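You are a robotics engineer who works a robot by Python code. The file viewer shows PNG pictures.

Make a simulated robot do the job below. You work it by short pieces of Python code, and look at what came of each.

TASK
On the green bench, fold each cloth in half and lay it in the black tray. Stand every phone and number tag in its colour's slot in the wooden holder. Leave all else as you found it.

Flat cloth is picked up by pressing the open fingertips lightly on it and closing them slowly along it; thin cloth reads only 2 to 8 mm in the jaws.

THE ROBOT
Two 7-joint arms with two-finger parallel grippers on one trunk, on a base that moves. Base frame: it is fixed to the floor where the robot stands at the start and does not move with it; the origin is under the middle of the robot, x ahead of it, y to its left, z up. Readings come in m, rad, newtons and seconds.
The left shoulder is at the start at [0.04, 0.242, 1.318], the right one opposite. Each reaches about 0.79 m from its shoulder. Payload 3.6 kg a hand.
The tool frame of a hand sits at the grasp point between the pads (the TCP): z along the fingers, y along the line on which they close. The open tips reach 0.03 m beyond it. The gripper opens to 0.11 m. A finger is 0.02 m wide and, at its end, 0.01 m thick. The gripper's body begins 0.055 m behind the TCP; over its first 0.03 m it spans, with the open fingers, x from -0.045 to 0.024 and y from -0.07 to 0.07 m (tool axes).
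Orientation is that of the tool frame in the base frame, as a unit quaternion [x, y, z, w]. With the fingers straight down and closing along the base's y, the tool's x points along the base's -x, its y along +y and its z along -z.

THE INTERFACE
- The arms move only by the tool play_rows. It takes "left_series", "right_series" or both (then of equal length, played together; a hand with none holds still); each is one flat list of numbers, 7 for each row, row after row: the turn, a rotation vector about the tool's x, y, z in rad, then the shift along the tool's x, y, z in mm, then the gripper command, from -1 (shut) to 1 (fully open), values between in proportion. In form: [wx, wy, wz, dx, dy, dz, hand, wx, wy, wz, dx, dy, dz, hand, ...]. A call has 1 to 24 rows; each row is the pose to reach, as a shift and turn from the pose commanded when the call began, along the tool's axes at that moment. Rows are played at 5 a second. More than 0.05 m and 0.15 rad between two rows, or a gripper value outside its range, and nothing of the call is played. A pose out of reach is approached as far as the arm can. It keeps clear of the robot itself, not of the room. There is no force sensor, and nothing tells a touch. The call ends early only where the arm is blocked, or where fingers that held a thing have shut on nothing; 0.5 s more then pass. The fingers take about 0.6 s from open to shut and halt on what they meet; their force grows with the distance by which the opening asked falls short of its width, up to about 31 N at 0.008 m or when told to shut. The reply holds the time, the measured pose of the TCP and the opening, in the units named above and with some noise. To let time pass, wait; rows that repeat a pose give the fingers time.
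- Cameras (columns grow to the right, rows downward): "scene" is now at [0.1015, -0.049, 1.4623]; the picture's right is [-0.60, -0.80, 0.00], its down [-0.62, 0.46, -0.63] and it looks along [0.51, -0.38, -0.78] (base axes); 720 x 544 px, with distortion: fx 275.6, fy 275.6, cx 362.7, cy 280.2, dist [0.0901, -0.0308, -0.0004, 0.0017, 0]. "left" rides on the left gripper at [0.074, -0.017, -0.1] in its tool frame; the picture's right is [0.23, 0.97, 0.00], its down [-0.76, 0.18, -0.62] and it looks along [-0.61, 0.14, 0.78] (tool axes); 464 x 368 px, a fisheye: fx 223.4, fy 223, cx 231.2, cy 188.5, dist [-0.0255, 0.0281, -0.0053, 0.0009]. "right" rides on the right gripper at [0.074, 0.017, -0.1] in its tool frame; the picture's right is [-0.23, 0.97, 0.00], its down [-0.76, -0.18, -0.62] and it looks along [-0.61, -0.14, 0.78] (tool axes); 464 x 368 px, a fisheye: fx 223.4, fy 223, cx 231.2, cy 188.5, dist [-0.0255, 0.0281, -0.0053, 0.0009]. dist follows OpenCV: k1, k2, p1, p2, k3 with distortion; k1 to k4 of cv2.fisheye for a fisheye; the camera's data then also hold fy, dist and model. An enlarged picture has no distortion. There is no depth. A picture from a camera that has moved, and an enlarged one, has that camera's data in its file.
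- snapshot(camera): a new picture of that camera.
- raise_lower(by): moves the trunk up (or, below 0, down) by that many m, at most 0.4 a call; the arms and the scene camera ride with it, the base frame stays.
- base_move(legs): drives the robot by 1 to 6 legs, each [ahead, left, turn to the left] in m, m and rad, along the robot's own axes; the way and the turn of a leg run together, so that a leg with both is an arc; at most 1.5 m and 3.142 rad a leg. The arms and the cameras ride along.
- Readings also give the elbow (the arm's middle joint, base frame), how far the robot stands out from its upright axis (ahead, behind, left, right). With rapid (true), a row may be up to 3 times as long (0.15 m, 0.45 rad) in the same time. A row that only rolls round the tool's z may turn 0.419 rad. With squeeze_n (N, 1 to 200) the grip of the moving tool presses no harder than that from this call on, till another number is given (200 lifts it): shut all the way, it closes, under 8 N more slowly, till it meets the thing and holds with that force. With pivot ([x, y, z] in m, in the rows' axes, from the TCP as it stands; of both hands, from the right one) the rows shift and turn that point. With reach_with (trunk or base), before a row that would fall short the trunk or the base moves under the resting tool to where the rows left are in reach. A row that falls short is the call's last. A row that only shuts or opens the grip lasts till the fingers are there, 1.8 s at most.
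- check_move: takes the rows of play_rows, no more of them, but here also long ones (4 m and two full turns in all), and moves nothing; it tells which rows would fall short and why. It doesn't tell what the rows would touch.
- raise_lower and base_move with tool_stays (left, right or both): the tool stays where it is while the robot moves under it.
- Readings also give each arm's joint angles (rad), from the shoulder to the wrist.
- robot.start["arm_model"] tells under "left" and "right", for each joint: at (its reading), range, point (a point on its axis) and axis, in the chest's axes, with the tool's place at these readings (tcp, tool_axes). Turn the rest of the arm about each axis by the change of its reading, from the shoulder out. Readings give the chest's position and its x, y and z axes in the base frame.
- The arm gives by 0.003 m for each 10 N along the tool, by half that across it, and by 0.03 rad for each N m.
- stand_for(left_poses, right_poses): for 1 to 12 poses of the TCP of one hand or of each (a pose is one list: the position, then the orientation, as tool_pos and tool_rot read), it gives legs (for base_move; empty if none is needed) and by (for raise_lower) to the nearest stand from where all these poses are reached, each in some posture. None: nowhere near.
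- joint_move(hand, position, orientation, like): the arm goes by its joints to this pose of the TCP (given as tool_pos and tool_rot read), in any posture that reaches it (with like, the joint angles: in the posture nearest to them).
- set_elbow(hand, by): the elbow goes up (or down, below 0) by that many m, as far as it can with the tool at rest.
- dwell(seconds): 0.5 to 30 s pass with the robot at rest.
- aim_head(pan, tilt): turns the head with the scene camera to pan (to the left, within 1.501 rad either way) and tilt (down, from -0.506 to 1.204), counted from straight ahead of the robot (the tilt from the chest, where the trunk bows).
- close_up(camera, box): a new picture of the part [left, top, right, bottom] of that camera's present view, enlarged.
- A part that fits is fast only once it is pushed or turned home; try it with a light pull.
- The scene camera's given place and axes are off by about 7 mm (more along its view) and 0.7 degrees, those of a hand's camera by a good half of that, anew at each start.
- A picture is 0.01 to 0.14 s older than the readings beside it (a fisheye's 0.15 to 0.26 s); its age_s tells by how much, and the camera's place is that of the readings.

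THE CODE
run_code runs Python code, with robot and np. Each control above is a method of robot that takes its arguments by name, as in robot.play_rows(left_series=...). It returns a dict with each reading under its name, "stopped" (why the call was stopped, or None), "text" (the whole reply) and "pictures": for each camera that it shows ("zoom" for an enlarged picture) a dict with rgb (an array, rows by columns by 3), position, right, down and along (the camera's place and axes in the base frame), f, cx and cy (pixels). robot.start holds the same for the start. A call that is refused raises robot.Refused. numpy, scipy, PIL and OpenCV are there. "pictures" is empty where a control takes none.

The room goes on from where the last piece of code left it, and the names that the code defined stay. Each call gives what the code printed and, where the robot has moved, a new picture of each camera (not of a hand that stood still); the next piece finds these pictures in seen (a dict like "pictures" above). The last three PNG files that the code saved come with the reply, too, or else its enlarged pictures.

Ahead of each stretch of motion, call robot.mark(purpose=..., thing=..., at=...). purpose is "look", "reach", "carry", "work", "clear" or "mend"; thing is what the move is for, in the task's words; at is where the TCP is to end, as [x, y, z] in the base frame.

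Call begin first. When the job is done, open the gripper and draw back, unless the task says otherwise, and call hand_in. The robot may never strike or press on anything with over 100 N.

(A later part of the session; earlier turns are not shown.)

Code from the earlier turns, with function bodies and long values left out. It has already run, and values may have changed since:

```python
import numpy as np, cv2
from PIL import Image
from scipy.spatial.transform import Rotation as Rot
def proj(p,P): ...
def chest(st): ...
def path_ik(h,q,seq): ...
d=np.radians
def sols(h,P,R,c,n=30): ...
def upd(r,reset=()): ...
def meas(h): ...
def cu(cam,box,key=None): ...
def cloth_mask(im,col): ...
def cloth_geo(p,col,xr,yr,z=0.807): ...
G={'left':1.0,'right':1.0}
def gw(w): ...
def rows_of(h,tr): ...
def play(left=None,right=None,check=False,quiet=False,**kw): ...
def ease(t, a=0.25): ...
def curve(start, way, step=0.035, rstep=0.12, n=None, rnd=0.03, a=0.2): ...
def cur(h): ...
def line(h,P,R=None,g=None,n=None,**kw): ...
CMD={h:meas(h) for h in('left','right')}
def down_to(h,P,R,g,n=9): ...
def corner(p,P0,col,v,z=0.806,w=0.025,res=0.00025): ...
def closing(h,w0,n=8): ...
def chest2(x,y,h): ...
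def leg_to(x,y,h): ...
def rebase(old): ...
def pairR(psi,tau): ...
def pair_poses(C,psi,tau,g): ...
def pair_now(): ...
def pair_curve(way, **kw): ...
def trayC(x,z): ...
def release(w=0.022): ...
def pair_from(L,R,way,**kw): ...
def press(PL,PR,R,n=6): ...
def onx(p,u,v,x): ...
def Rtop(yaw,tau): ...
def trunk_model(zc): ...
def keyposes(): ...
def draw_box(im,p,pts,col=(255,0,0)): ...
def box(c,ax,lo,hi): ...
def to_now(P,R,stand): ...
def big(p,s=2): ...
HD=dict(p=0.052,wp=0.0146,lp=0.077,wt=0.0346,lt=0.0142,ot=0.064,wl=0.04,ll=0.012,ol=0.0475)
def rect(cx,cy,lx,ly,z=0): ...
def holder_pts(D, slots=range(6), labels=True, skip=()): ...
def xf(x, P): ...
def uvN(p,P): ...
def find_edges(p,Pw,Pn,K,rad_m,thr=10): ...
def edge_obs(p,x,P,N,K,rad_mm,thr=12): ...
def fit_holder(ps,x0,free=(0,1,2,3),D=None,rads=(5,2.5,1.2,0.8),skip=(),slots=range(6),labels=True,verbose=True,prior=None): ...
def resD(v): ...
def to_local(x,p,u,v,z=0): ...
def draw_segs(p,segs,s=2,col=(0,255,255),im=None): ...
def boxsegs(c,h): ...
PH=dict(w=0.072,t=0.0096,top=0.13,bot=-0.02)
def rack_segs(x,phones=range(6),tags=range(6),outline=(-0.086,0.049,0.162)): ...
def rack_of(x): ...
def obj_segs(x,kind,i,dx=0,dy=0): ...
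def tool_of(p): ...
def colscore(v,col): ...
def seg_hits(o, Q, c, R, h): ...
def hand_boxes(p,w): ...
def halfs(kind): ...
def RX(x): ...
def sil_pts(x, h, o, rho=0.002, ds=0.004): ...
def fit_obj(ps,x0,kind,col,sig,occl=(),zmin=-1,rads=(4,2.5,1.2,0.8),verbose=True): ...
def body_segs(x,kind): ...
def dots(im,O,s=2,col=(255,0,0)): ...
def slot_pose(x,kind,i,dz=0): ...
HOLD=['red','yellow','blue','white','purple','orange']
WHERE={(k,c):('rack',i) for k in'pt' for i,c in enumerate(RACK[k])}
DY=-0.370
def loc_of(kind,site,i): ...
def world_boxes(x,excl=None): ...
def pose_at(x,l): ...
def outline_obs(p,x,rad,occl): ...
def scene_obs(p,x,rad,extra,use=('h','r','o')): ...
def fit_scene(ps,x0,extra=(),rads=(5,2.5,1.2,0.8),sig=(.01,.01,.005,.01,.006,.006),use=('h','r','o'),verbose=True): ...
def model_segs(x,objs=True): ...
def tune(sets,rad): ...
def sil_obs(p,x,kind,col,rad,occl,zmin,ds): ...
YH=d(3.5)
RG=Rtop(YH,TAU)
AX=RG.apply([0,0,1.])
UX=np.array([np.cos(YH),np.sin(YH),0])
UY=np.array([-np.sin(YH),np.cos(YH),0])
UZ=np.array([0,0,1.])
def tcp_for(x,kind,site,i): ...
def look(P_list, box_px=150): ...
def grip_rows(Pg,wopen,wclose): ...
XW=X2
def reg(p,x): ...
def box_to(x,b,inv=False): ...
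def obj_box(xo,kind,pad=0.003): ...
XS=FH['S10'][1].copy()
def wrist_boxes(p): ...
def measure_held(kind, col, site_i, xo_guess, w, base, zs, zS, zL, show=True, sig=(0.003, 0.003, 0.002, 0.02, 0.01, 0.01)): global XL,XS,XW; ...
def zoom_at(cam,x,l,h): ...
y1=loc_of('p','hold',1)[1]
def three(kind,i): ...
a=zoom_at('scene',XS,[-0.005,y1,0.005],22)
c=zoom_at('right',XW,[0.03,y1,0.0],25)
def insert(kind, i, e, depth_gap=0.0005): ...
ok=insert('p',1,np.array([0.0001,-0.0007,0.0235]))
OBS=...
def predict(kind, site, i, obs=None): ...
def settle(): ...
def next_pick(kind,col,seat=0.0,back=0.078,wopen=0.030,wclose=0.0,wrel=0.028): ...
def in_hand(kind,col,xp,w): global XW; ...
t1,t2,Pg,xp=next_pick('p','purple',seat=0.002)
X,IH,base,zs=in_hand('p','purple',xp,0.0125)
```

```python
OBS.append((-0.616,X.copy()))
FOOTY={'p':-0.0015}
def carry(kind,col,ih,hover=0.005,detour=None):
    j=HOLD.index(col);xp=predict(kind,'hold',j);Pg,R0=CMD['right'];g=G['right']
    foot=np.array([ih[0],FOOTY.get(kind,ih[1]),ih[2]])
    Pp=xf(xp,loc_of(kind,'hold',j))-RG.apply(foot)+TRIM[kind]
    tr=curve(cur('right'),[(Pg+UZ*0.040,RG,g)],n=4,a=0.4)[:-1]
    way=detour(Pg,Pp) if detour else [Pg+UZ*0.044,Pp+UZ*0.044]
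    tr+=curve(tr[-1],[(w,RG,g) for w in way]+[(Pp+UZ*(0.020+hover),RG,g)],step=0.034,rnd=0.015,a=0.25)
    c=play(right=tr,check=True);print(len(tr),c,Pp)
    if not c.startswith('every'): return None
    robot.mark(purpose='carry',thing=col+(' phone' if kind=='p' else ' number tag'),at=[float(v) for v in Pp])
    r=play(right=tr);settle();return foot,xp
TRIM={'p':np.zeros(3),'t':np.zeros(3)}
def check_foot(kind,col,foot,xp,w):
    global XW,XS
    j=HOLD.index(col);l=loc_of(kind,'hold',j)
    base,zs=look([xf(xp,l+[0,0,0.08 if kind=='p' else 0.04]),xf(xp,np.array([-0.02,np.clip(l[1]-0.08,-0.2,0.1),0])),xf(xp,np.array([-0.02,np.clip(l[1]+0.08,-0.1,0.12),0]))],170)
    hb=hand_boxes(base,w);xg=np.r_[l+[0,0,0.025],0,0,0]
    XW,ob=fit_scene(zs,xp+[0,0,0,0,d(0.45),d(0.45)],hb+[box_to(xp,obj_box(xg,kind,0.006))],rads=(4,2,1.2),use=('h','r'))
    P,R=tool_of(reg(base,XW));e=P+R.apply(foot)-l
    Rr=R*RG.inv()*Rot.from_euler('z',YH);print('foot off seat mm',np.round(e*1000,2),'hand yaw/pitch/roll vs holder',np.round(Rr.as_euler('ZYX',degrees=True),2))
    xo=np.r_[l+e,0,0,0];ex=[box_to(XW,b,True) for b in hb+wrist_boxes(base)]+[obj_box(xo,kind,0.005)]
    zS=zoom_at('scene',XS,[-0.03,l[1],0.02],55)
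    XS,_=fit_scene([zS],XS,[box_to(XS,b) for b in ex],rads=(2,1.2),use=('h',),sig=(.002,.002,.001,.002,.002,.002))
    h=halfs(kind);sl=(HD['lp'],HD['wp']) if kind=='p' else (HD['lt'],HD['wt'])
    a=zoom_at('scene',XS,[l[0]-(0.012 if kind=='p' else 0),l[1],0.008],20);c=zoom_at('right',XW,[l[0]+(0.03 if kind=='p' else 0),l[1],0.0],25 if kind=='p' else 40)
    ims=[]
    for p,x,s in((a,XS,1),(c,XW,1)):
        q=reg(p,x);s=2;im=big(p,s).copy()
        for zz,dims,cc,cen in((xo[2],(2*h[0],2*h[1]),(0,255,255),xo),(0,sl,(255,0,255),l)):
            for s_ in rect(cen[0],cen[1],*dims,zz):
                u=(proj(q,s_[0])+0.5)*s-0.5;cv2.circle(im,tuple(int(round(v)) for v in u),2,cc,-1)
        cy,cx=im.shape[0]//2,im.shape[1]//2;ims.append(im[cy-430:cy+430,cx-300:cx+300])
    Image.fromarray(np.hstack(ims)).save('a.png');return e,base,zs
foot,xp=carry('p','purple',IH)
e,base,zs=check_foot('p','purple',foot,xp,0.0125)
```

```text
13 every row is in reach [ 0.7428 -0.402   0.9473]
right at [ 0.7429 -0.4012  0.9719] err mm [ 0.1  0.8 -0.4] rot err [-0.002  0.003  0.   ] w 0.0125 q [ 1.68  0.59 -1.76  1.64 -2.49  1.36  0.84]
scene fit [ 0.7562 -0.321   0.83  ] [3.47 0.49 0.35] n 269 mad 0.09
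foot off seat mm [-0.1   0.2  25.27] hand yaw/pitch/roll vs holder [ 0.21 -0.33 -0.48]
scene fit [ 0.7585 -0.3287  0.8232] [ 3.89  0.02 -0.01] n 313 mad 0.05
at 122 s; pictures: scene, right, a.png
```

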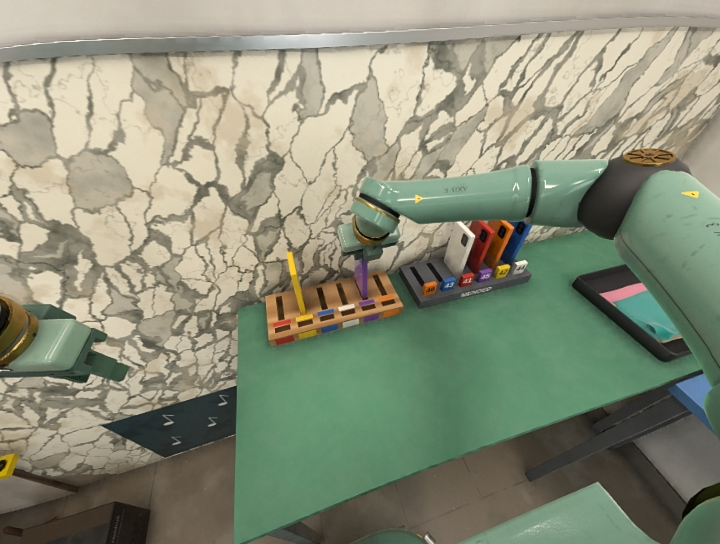

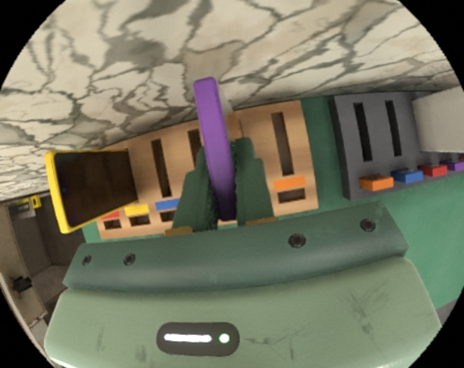

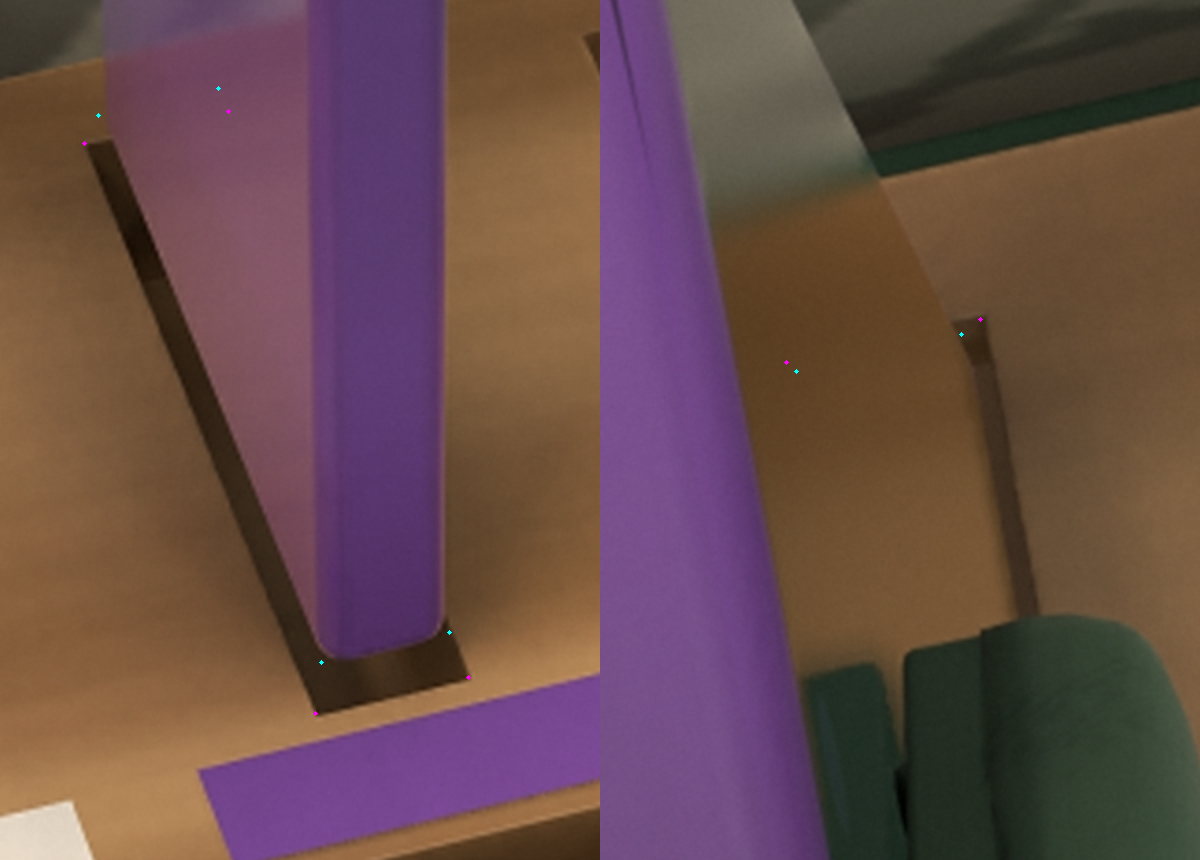

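```python
def name(kind,col): return col+(' phone' if kind=='p' else ' number tag')
def go_next(done,kind,col,**kw):
    out=next_pick(kind,col,**kw)
    if out is None: return None
    t1,t2,Pg,xp=out
    robot.mark(purpose='clear',thing=done,at=[float(v) for v in t1[-2][0]]);r=play(right=t1[:-1],quiet=True)
    if r['stopped']: return None
    robot.mark(purpose='reach',thing=name(kind,col),at=[float(v) for v in Pg]);r=play(right=t1[-1:]+t2)
    return xp
def next_pick(kind,col,seat=0.0,back=0.078,wopen=0.030,wclose=0.0,wrel=0.028,retreat=None,approach=None):
    i=WHERE[(kind,col)][1];xp=predict(kind,'rack',i);Pg=tcp_for(xp,kind,'rack',i)
    P0,R0=CMD['right'];P0=P0-UZ*seat;g=G['right'];A=P0+(retreat if retreat is not None else -AX*back);B=Pg+(approach if approach is not None else -AX*back)
    rel=([(P0,R0,g)] if seat else [])+[(P0,R0,gw(wrel-0.005)),(P0,R0,gw(wrel))]
    up=curve(rel[-1],[(P0+(A-P0)*0.8,RG,gw(wrel))],step=0.03,a=0.3,rnd=0.001)
    on=curve(up[-1],[(A,RG,gw(wrel)),(B,RG,gw(wopen)),(Pg,RG,gw(wopen))],step=0.038,rnd=0.014,a=0.2)
    close=[(Pg,RG,gw((wopen+wclose)/2+0.004)),(Pg,RG,gw(wclose)),(Pg,RG,gw(wclose))]
    c=play(right=rel+up+on,check=True)
    if not c.startswith('every'): print(c);return None
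    return rel+up+on[:1],on[1:]+close,Pg,xp
OBS.append((-0.402,XW.copy()))
ok=insert('p',4,e,depth_gap=-0.0005);print(ok)
if ok:
    WHERE[('p','purple')]=('hold',4)
    xp=go_next('purple phone','p','white')
    if xp is not None: X,IH,base,zs=in_hand('p','white',xp,0.0125)
```

```text
right at [ 0.7433 -0.4021  0.9616] err mm [ 0.4  0.1 -0.5] rot err [-0.001  0.002  0.003] w 0.0125 q [ 1.65  0.58 -1.76  1.64 -2.5   1.35  0.84]
right at [ 0.743  -0.4017  0.947 ] err mm [0.1 0.5 0.4] rot err [-0.     0.002  0.001] w 0.0125 q [ 1.62  0.58 -1.76  1.62 -2.52  1.32  0.86]
True
right at [ 0.7606 -0.6681  0.9466] err mm [-0.7  0.2 -0.1] rot err [-0.001 -0.001  0.003] w 0.0125 q [ 1.6   1.09 -1.74  1.47 -2.11  0.97  0.26]
scene fit [ 0.7593 -0.3217  0.832 ] [3.38 0.28 0.45] n 400 mad 0.27
foot in tool [-0.0525 -0.0015  0.1285] top [ 0.0256 -0.0004 -0.0054]
at 130 s; pictures: scene, right, a.png
```

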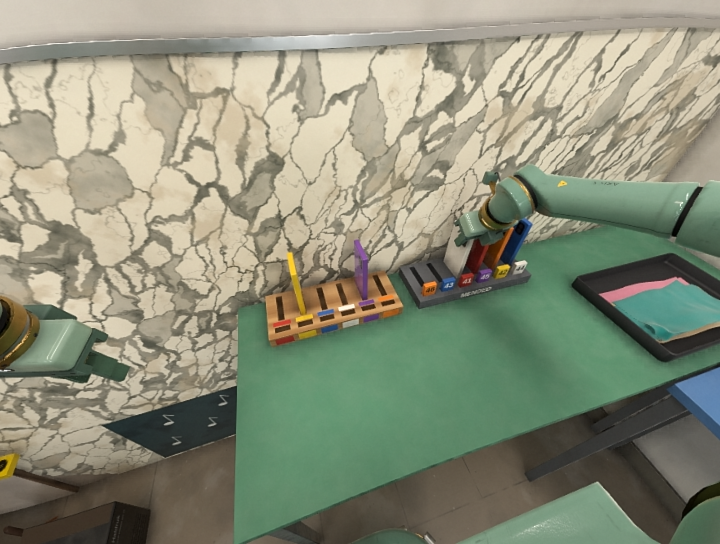

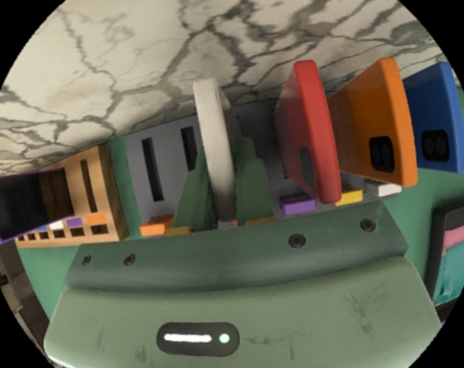

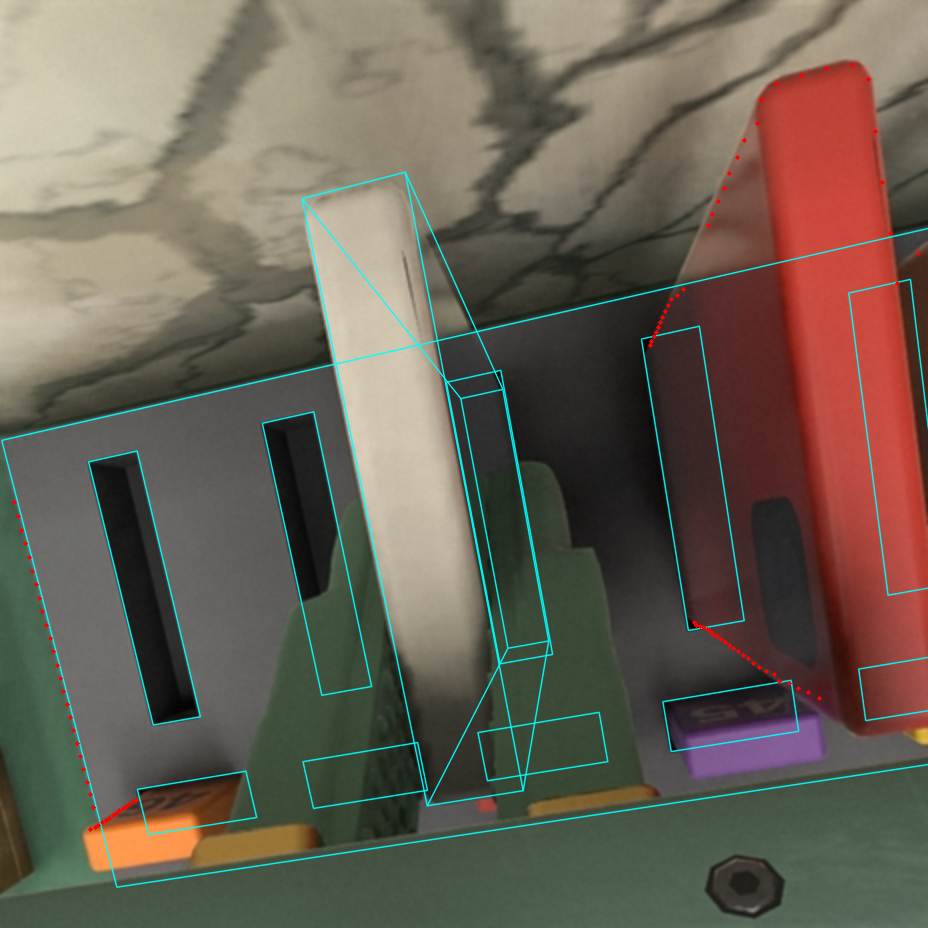

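```python
_scene_obs0=scene_obs
def scene_obs(p,x,rad,extra,use=('h','r','o')):
    out=_scene_obs0(p,x,rad,extra,use)
    if 'r' in use:
        P,N,K=holder_pts(HD,labels=False,skip=[(k,w[1]) for (k,c),w in WHERE.items() if w[0]=='rack']);H,W=p['rgb'].shape[:2]
        if len(P):
            P=P+[0,DY,0];o=np.array(p['position']);uv=uvN(p,xf(x,P));ok=(uv[:,0]>0)&(uv[:,1]>0)&(uv[:,0]<W)&(uv[:,1]<H)
            for b in world_boxes(x)+list(extra): ok&=~seg_hits(o,xf(x,P+N*0.0015),*b)&~seg_hits(o,xf(x,P-N*0.0015),*b)
            if ok.sum()>2:
                P,N=P[ok],N[ok];i,O,n,s=edge_obs(p,x,P,N,np.array(['r']*len(P)),rad)
                if len(i): out.append((P[i],O,n,s,'rs'))
    return out
def around(first_block):
    # out in front of the row before reaching holder slot first_block
    def f(Pg,Pp):
        yb=xf(predict('p','hold',first_block),loc_of('p','hold',first_block))
        s=(yb-Pg)@UY-0.036;lat=(Pp-Pg)@UY;dx=(Pp-Pg)@UX
        A=Pg+UZ*0.068;B=A+UY*s+UX*(dx-0.091);C=Pp+UZ*0.056-UX*0.091
        return [A,B,C,Pp+UZ*0.046]
    return f
OBS.append((-0.668,X.copy()))
foot,xp=carry('p','white',IH,detour=around(4))
e,base,zs=check_foot('p','white',foot,xp,0.0125)
```

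```text
22 every row is in reach [ 0.7388 -0.3498  0.947 ]
right at [ 0.7387 -0.3488  0.9715] err mm [-0.1  1.  -0.5] rot err [-0.002 -0.001  0.002] w 0.0125 q [ 1.65  0.45 -1.74  1.58 -2.53  1.42  0.88]
scene fit [ 0.7554 -0.321   0.8295] [3.46 0.45 0.42] n 107 mad 0.05
foot off seat mm [ 0.55  0.58 25.32] hand yaw/pitch/roll vs holder [ 0.29 -0.49 -0.55]
scene fit [ 0.7584 -0.3287  0.8231] [ 3.88 -0.01 -0.02] n 362 mad 0.06
at 136 s; pictures: scene, right, a.png
```

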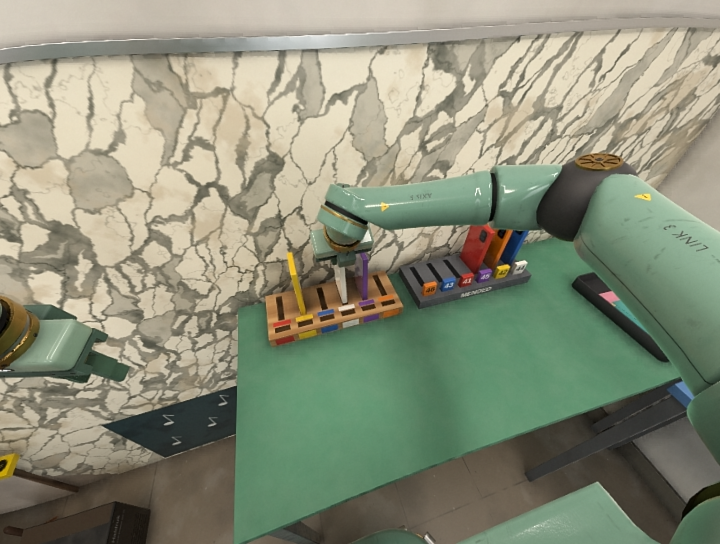

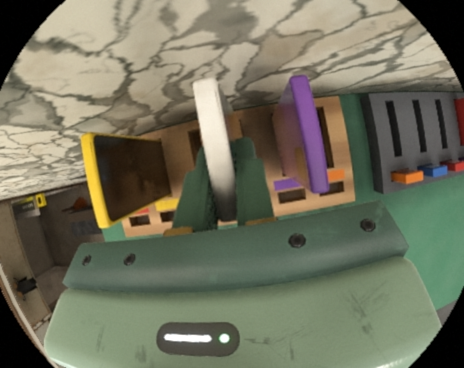

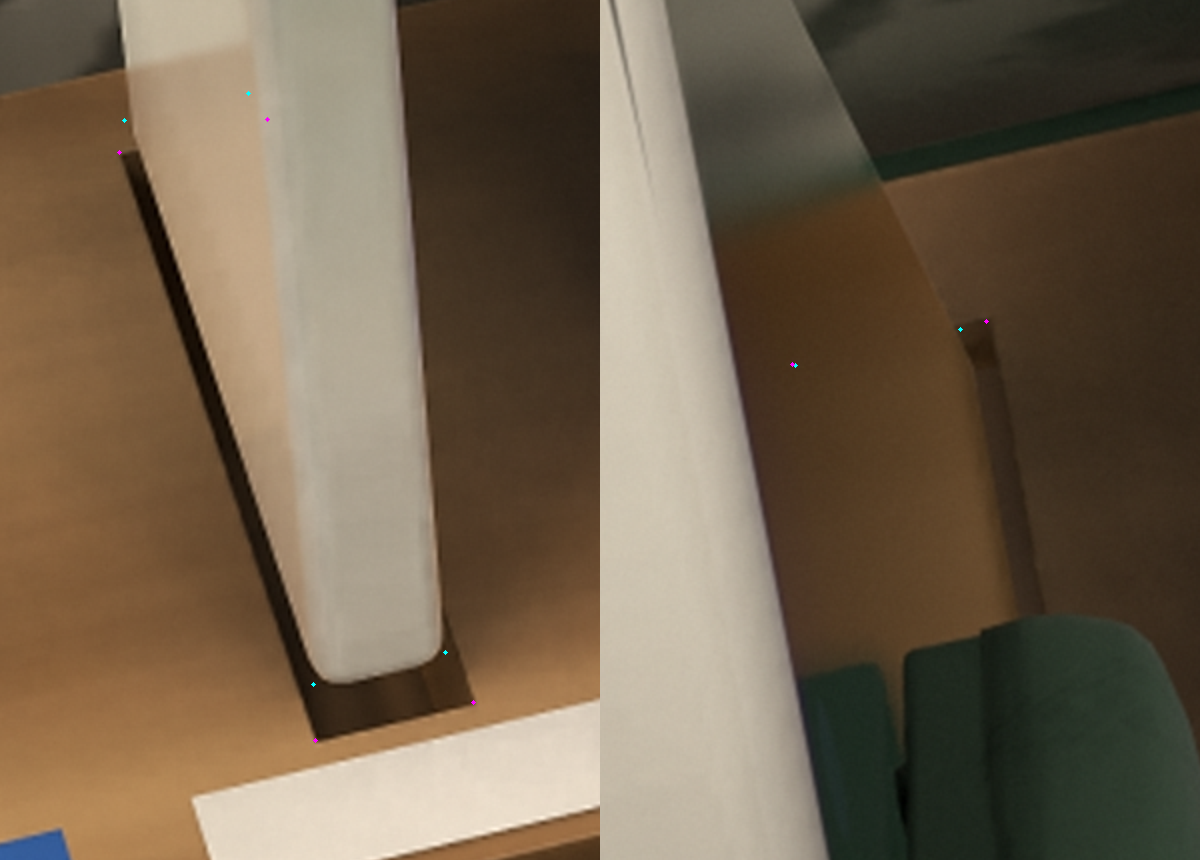

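```python
OBS.append((-0.35,XW.copy()))
ok=insert('p',3,e,depth_gap=-0.0005);print(ok)
if ok:
    WHERE[('p','white')]=('hold',3)
    xp=go_next('white phone','p','red')
    if xp is not None: X,IH,base,zs=in_hand('p','red',xp,0.0125)
```

```text
right at [ 0.7384 -0.3495  0.9614] err mm [ 0.1  1.  -0.3] rot err [-0.002 -0.001  0.002] w 0.0125 q [ 1.63  0.45 -1.74  1.58 -2.55  1.41  0.89]
right at [ 0.738  -0.3502  0.9465] err mm [-0.3  0.3  0.3] rot err [-0.002 -0.001  0.002] w 0.0125 q [ 1.6   0.44 -1.74  1.56 -2.57  1.39  0.91]
True
right at [ 0.7648 -0.7192  0.9467] err mm [-0.3  0.9  0.5] rot err [-0.001  0.002 -0.003] w 0.0125 q [ 1.6   1.12 -1.74  1.34 -1.96  0.93  0.06]
scene fit [ 0.7597 -0.3217  0.832 ] [3.38 0.23 0.37] n 480 mad 0.19
foot in tool [-0.0528 -0.0012  0.1283] top [ 0.025  -0.0001 -0.0058]
at 144 s; pictures: scene, right, a.png
```

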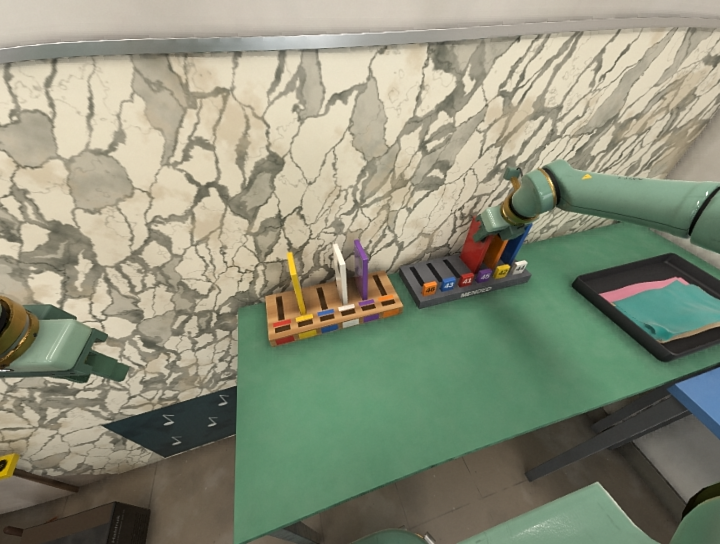

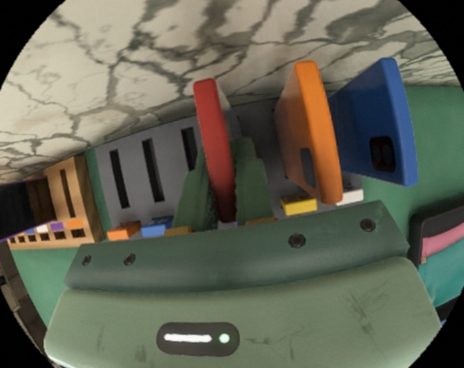

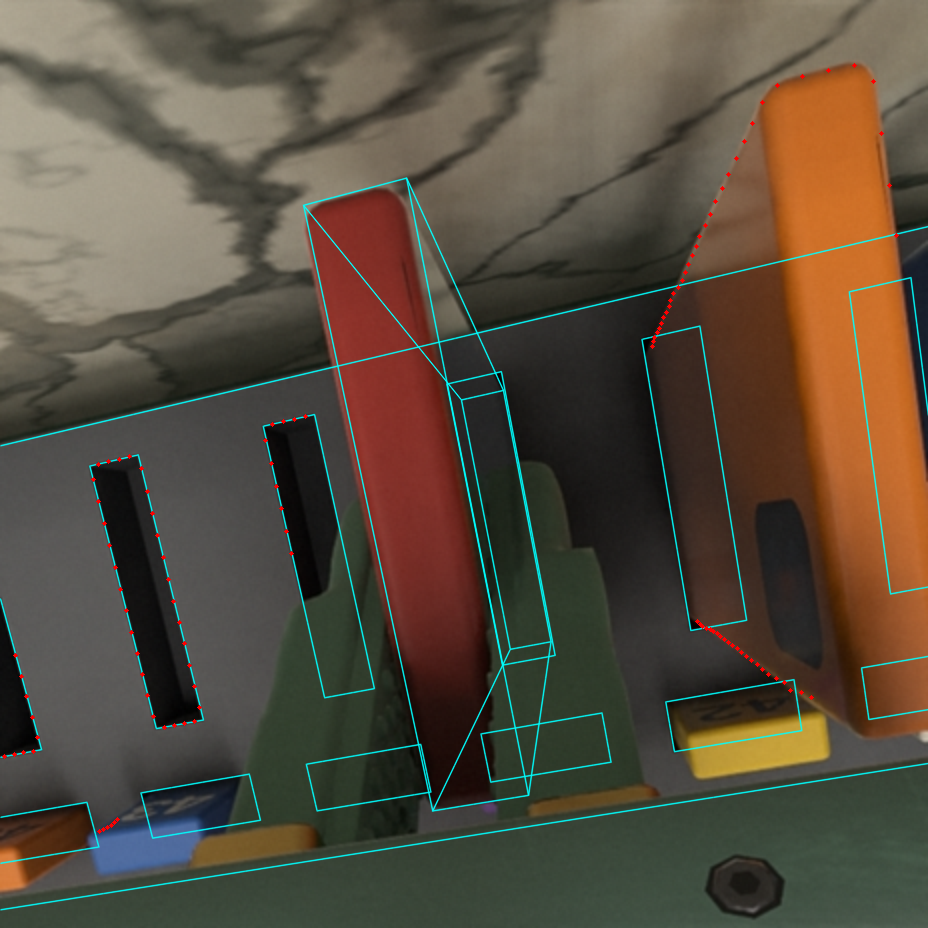

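```python
def carry(kind,col,ih,hover=0.005,detour=None,lift=0.040):
    j=HOLD.index(col);xp=predict(kind,'hold',j);Pg,R0=CMD['right'];g=G['right']
    foot=np.array([ih[0],FOOTY.get(kind,ih[1]),ih[2]])
    Pp=xf(xp,loc_of(kind,'hold',j))-RG.apply(foot)+TRIM[kind]
    t0=curve(cur('right'),[(Pg+UZ*lift,RG,g)],n=4,a=0.4)[:-1]
    way=detour(Pg,Pp) if detour else [Pg+UZ*0.044,Pp+UZ*0.044]
    for step,a in((0.034,0.25),(0.038,0.22),(0.042,0.2),(0.046,0.18),(0.048,0.15)):
        tr=t0+curve(t0[-1],[(w,RG,g) for w in way]+[(Pp+UZ*(0.020+hover),RG,g)],step=step,rnd=0.015,a=a)
        if len(tr)<=24: break
    c=play(right=tr,check=True);print(len(tr),c,Pp)
    if not c.startswith('every'): return None
    robot.mark(purpose='carry',thing=name(kind,col),at=[float(v) for v in Pp])
    r=play(right=tr);settle();return foot,xp
TRIM['p']=np.array([0,-0.0004,0])
OBS.append((-0.72,X.copy()))
foot,xp=carry('p','red',IH,detour=around(4))
e,base,zs=check_foot('p','red',foot,xp,0.0125)
```

```text
24 every row is in reach [ 0.7281 -0.1941  0.9468]
right at [ 0.7284 -0.1931  0.9717] err mm [ 0.3  1.  -0.1] rot err [ 0.    -0.003  0.001] w 0.0125 q [ 1.66 -0.03 -1.77  1.18 -2.47  1.45  0.94]
scene fit [ 0.7537 -0.3208  0.8281] [3.51 0.45 0.41] n 97 mad 0.12
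foot off seat mm [ 1.18  0.61 25.51] hand yaw/pitch/roll vs holder [ 0.12 -0.47 -0.48]
scene fit [ 0.7585 -0.3287  0.823 ] [ 3.89 -0.01 -0.01] n 205 mad 0.06
at 150 s; pictures: scene, right, a.png
```

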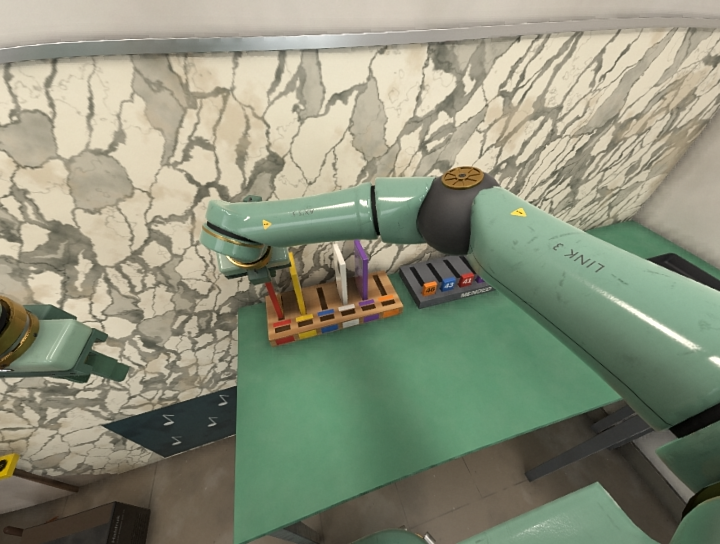

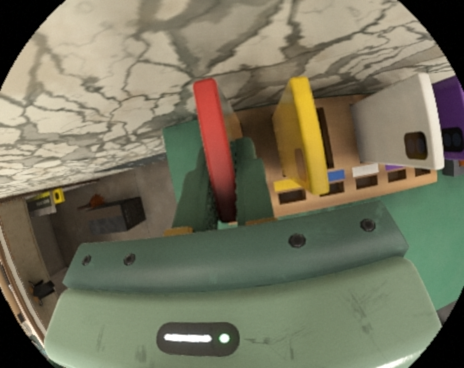

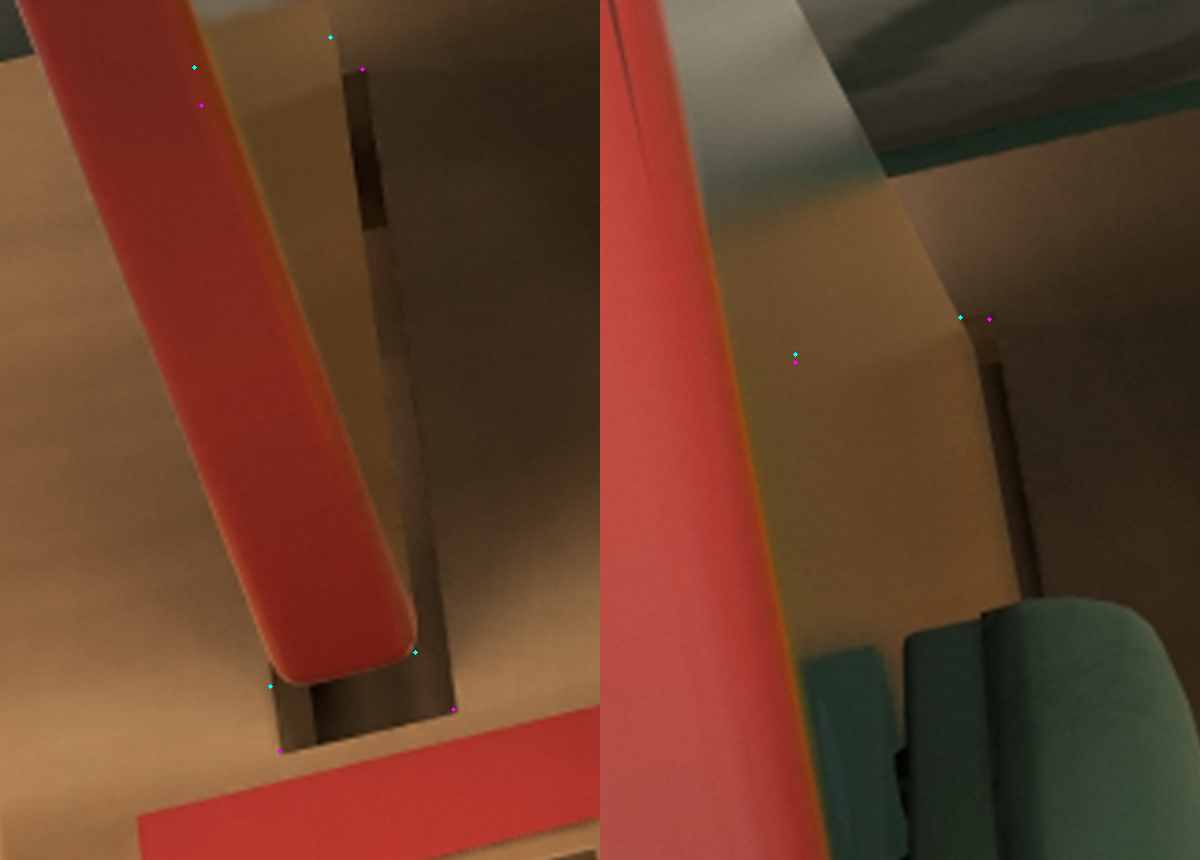

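```python
OBS.append((-0.194,XW.copy()))
ok=insert('p',0,e-[0.0001,0.0003,0],depth_gap=-0.0003);print(ok)
if ok:
    WHERE[('p','red')]=('hold',0)
    xp=go_next('red phone','p','orange')
    if xp is not None: X,IH,base,zs=in_hand('p','orange',xp,0.0125)
```

```text
right at [ 0.7279 -0.1942  0.9608] err mm [ 0.8  0.3 -0.5] rot err [-0.    -0.001  0.001] w 0.0125 q [ 1.64 -0.03 -1.78  1.18 -2.48  1.44  0.96]
right at [ 0.7268 -0.1938  0.9462] err mm [-0.3  0.7  0.2] rot err [-0.    -0.001  0.001] w 0.0125 q [ 1.62 -0.03 -1.79  1.17 -2.5   1.42  0.97]
True
right at [ 0.7684 -0.7717  0.9459] err mm [-0.1  0.2 -0.3] rot err [-0.     0.002  0.001] w 0.0125 q [ 1.61  1.12 -1.78  1.16 -1.75  0.9  -0.18]
scene fit [ 0.7601 -0.3218  0.8317] [3.46 0.4  0.34] n 420 mad 0.17
foot in tool [-0.0524 -0.0016  0.1281] top [ 0.0258 -0.0005 -0.0057]
at 160 s; pictures: scene, right, a.png
```

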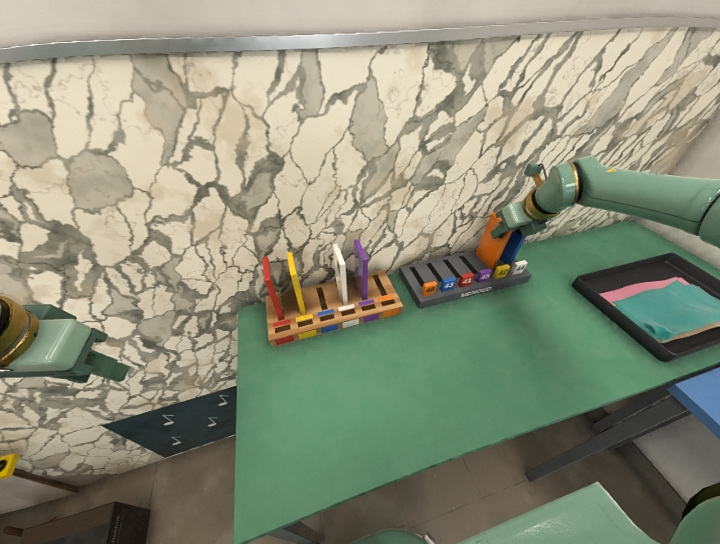

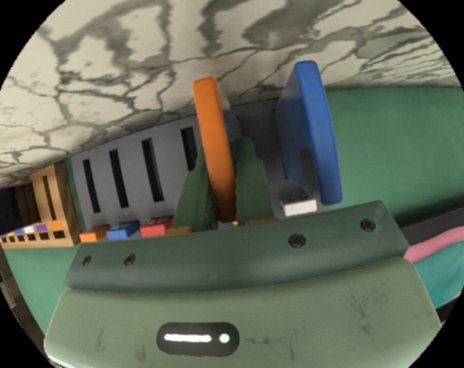

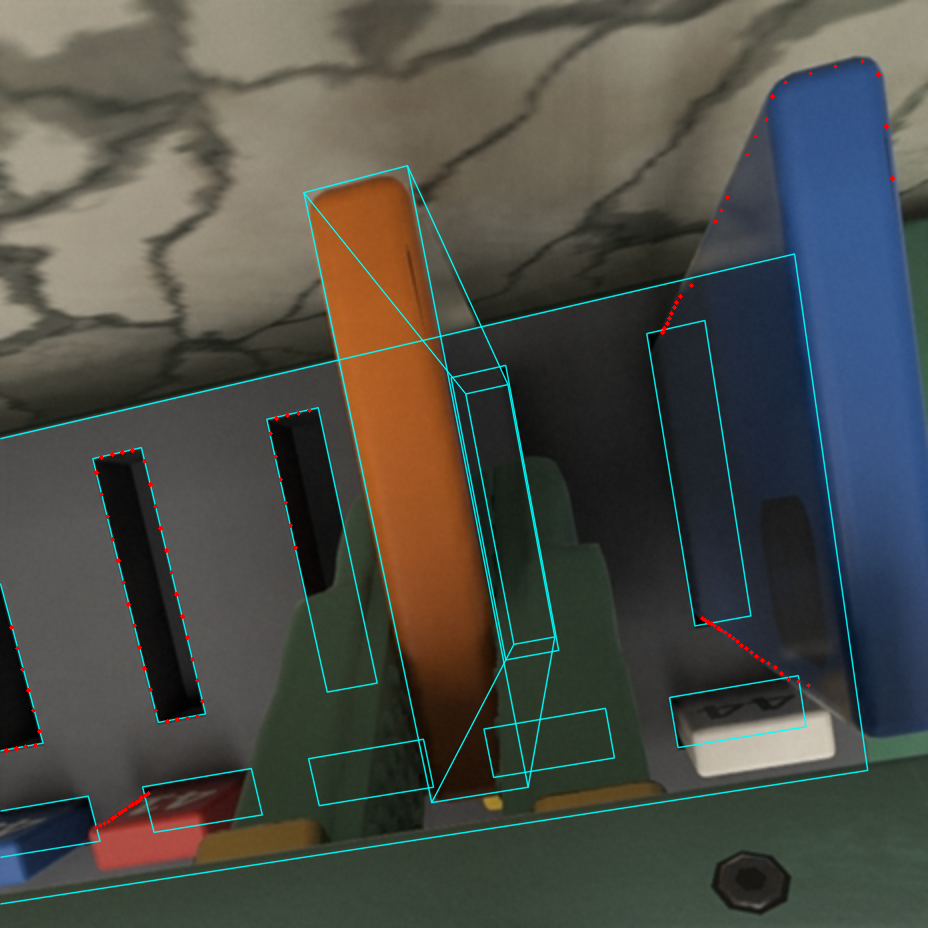

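```python
OBS.append((-0.772,X.copy()))
foot,xp=carry('p','orange',IH)
e,base,zs=check_foot('p','orange',foot,xp,0.0125)
```

```text
17 every row is in reach [ 0.7462 -0.4544  0.9467]
right at [ 0.7465 -0.4532  0.9712] err mm [ 0.3  1.2 -0.5] rot err [-0.001 -0.001  0.003] w 0.0125 q [ 1.74  0.71 -1.85  1.68 -2.41  1.24  0.82]
scene fit [ 0.7566 -0.3209  0.8303] [3.48 0.44 0.41] n 107 mad 0.02
foot off seat mm [ 0.59 -0.18 24.96] hand yaw/pitch/roll vs holder [ 0.21 -0.52 -0.51]
scene fit [ 0.7583 -0.3287  0.8232] [ 3.88 -0.01 -0.02] n 218 mad 0.06
at 164 s; pictures: scene, right, a.png
```

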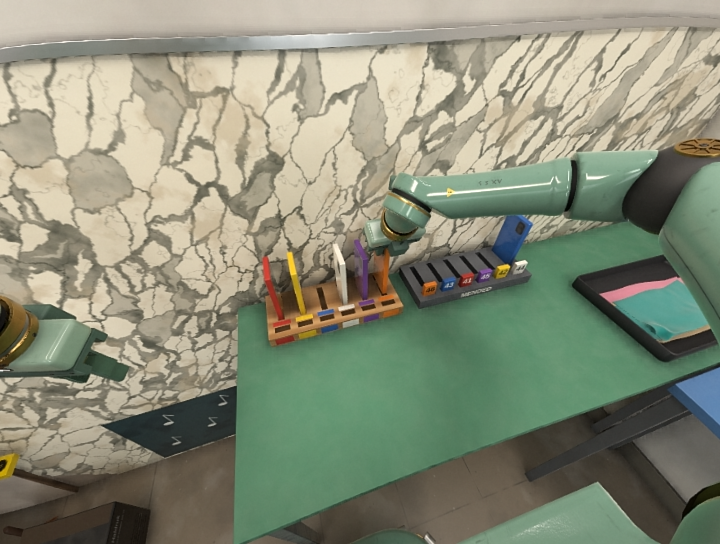

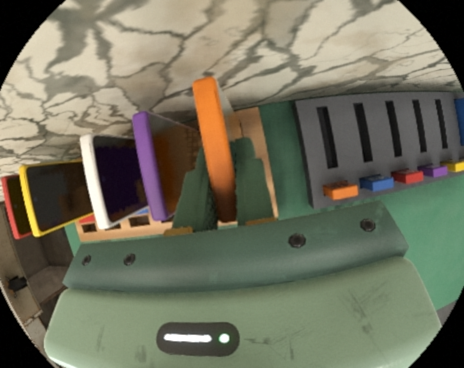

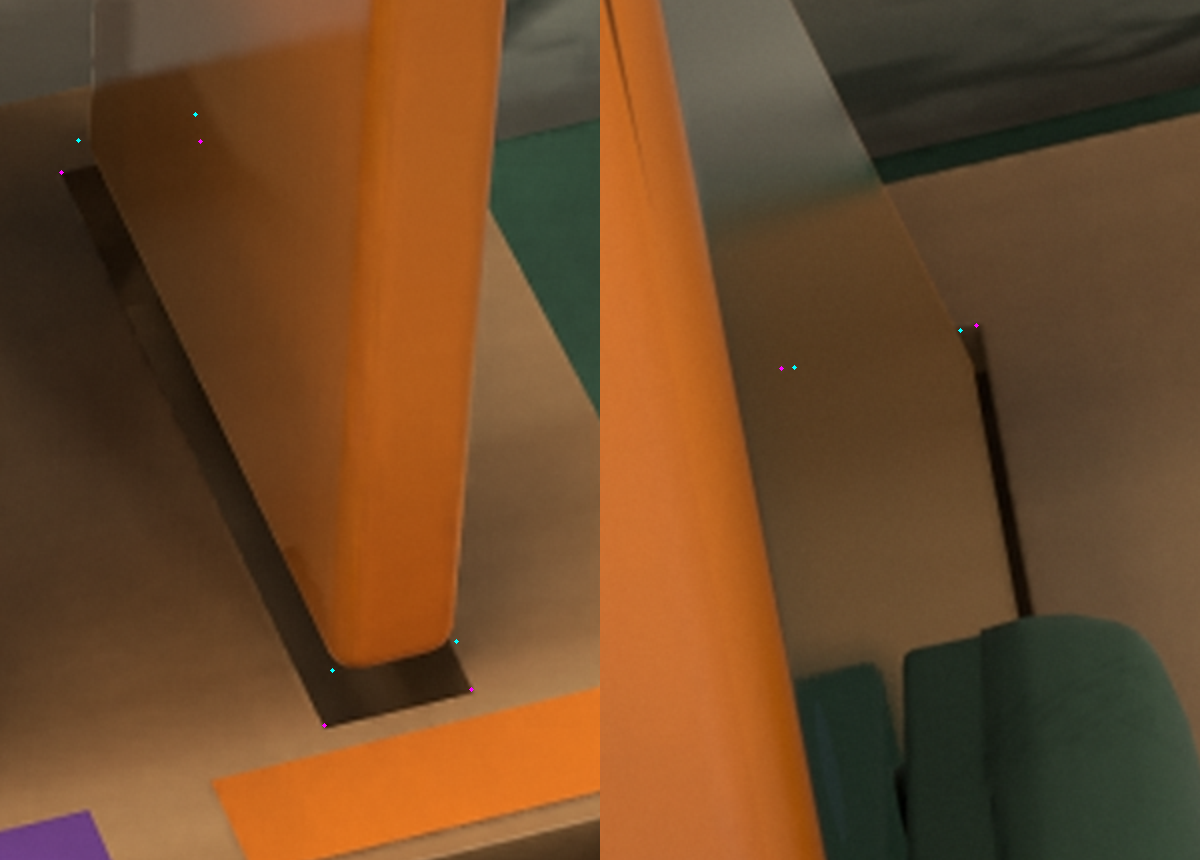

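```python
OBS.append((-0.454,XW.copy()))
ok=insert('p',5,e-[0,0.0002,0],depth_gap=-0.0003);print(ok)
if ok:
    WHERE[('p','orange')]=('hold',5)
    xp=go_next('orange phone','p','blue')
    if xp is not None: X,IH,base,zs=in_hand('p','blue',xp,0.0125)
```

```text
right at [ 0.7456 -0.4532  0.9618] err mm [-0.   0.9  0.1] rot err [-0.002 -0.001  0.001] w 0.0125 q [ 1.72  0.7  -1.85  1.67 -2.43  1.23  0.83]
right at [ 0.7458 -0.4531  0.9462] err mm [ 0.2  1.  -0.2] rot err [-0.002 -0.001  0.001] w 0.0125 q [ 1.68  0.7  -1.85  1.66 -2.45  1.21  0.85]
True
right at [ 0.7722 -0.8236  0.9463] err mm [-0.5  0.3  0.3] rot err [-0.    -0.001  0.001] w 0.0125 q [ 1.58  1.08 -1.76  0.91 -1.55  0.92 -0.48]
scene fit [ 0.7608 -0.3223  0.8314] [3.36 0.38 0.16] n 304 mad 0.14
foot in tool [-0.0528 -0.001   0.1268] top [ 0.0256 -0.0005 -0.0069]
at 173 s; pictures: scene, right, a.png
```

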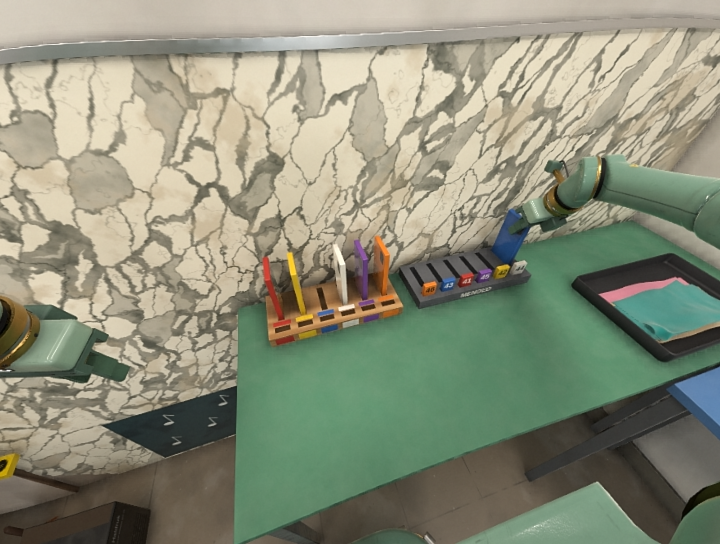

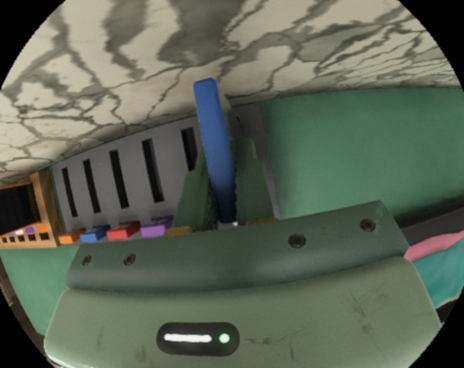

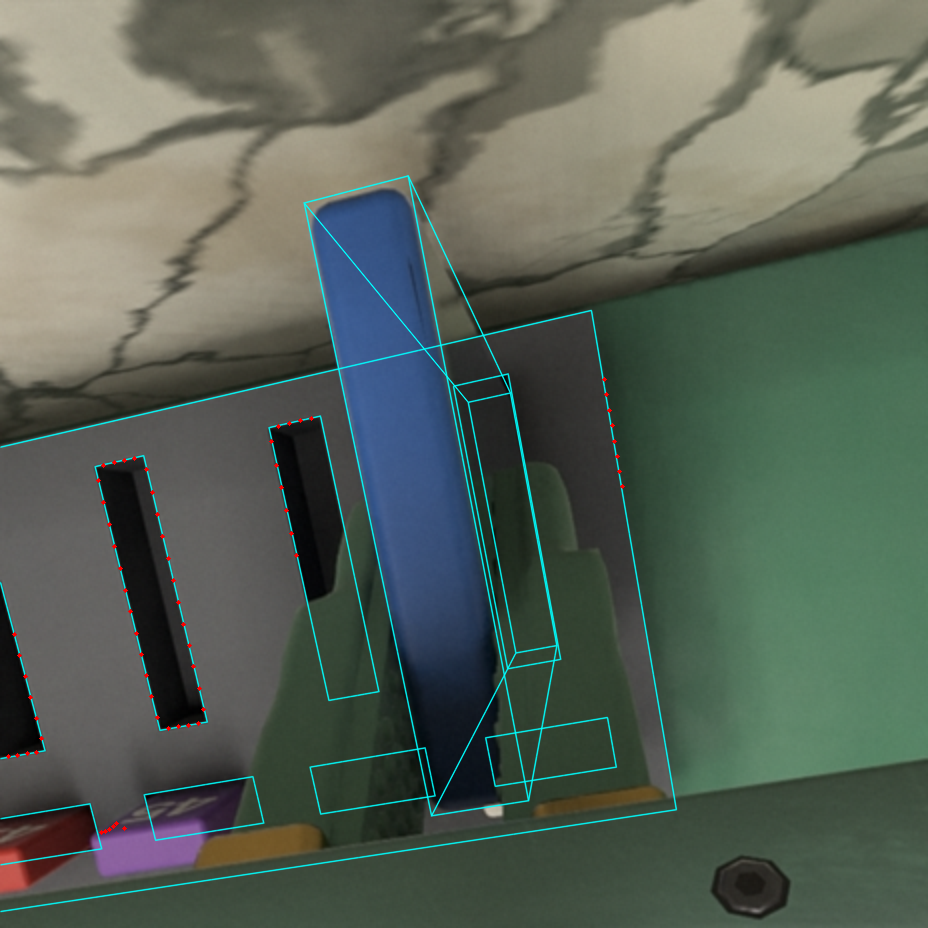

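```python
OBS.append((-0.824,X.copy()))
foot,xp=carry('p','blue',IH,detour=around(5))
e,base,zs=check_foot('p','blue',foot,xp,0.0125)
```

```text
24 every row is in reach [ 0.7361 -0.2982  0.9455]
right at [ 0.7366 -0.2978  0.9701] err mm [ 0.5  0.4 -0.4] rot err [-0.001 -0.001 -0.001] w 0.0125 q [ 1.71  0.29 -1.82  1.48 -2.46  1.39  0.97]
scene fit [ 0.7546 -0.321   0.8287] [3.45 0.44 0.45] n 19 mad 0.15
foot off seat mm [ 1.1  -0.18 25.68] hand yaw/pitch/roll vs holder [ 0.1  -0.47 -0.6 ]
scene fit [ 0.7584 -0.3287  0.8232] [ 3.87 -0.02 -0.02] n 282 mad 0.06
at 178 s; pictures: scene, right, a.png
```

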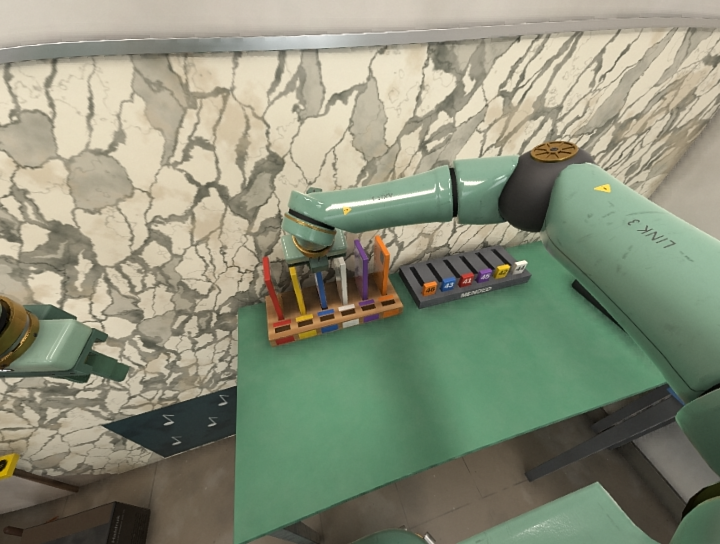

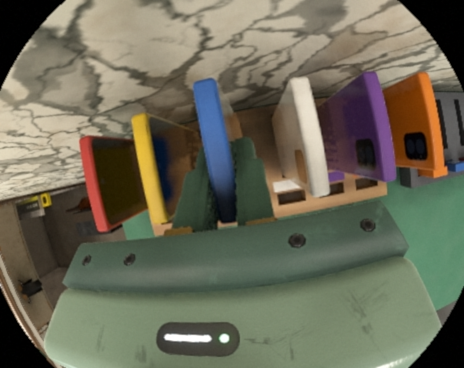

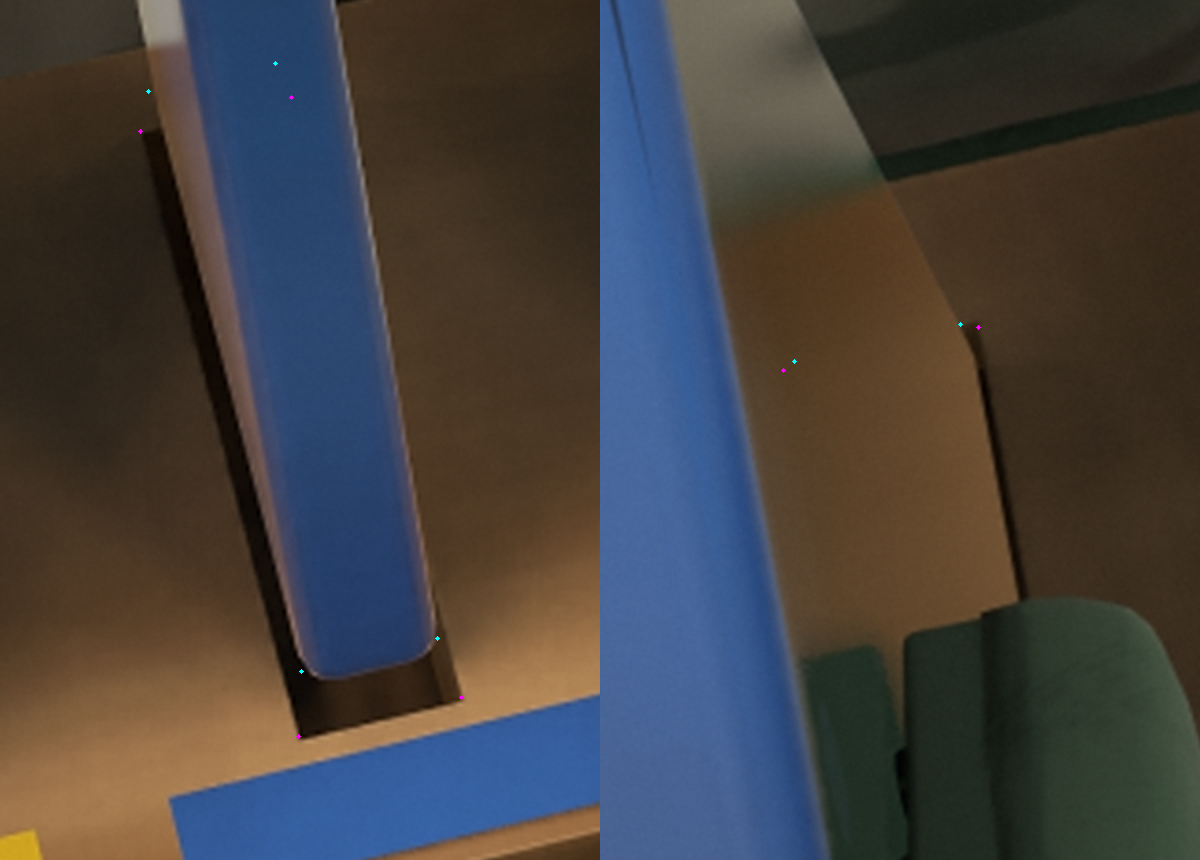

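```python
ok=insert('p',2,np.array([0.0015,-0.0004,0.0243]),depth_gap=-0.0003);print(ok)
if ok: WHERE[('p','blue')]='hold',2
zS=zoom_at('scene',XS,[-0.03,0,0.05],80)
# tag sizes, and clearance of the hand at a tag slot
zt=cu('scene',[415,250,535,305]);XS,_=fit_scene([zS],XS,[],rads=(2,1.2),use=('h',),sig=(.002,.002,.001,.002,.002,.002))
zt2=cu('scene',[418,268,462,302])
S=[]
for i in range(2): S+=body_segs(pose_at(XS,loc_of('t','rack',i)),'t')
Image.fromarray(draw_segs(zt2,S)).save('a.png');Image.fromarray(zS['rgb']).save('b.png')
```

```text
right at [ 0.735  -0.2971  0.9609] err mm [ 0.4  0.8 -0.3] rot err [-0.001 -0.001 -0.001] w 0.0125 q [ 1.69  0.28 -1.82  1.48 -2.48  1.38  0.99]
right at [ 0.7343 -0.2972  0.9462] err mm [-0.3  0.7  0.3] rot err [-0.001 -0.    -0.001] w 0.0125 q [ 1.66  0.28 -1.83  1.47 -2.5   1.36  1.  ]
True
scene fit [ 0.7586 -0.3286  0.8231] [ 3.88 -0.02 -0.03] n 249 mad 0.06
at 180 s; pictures: scene, right, a.png, b.png
```

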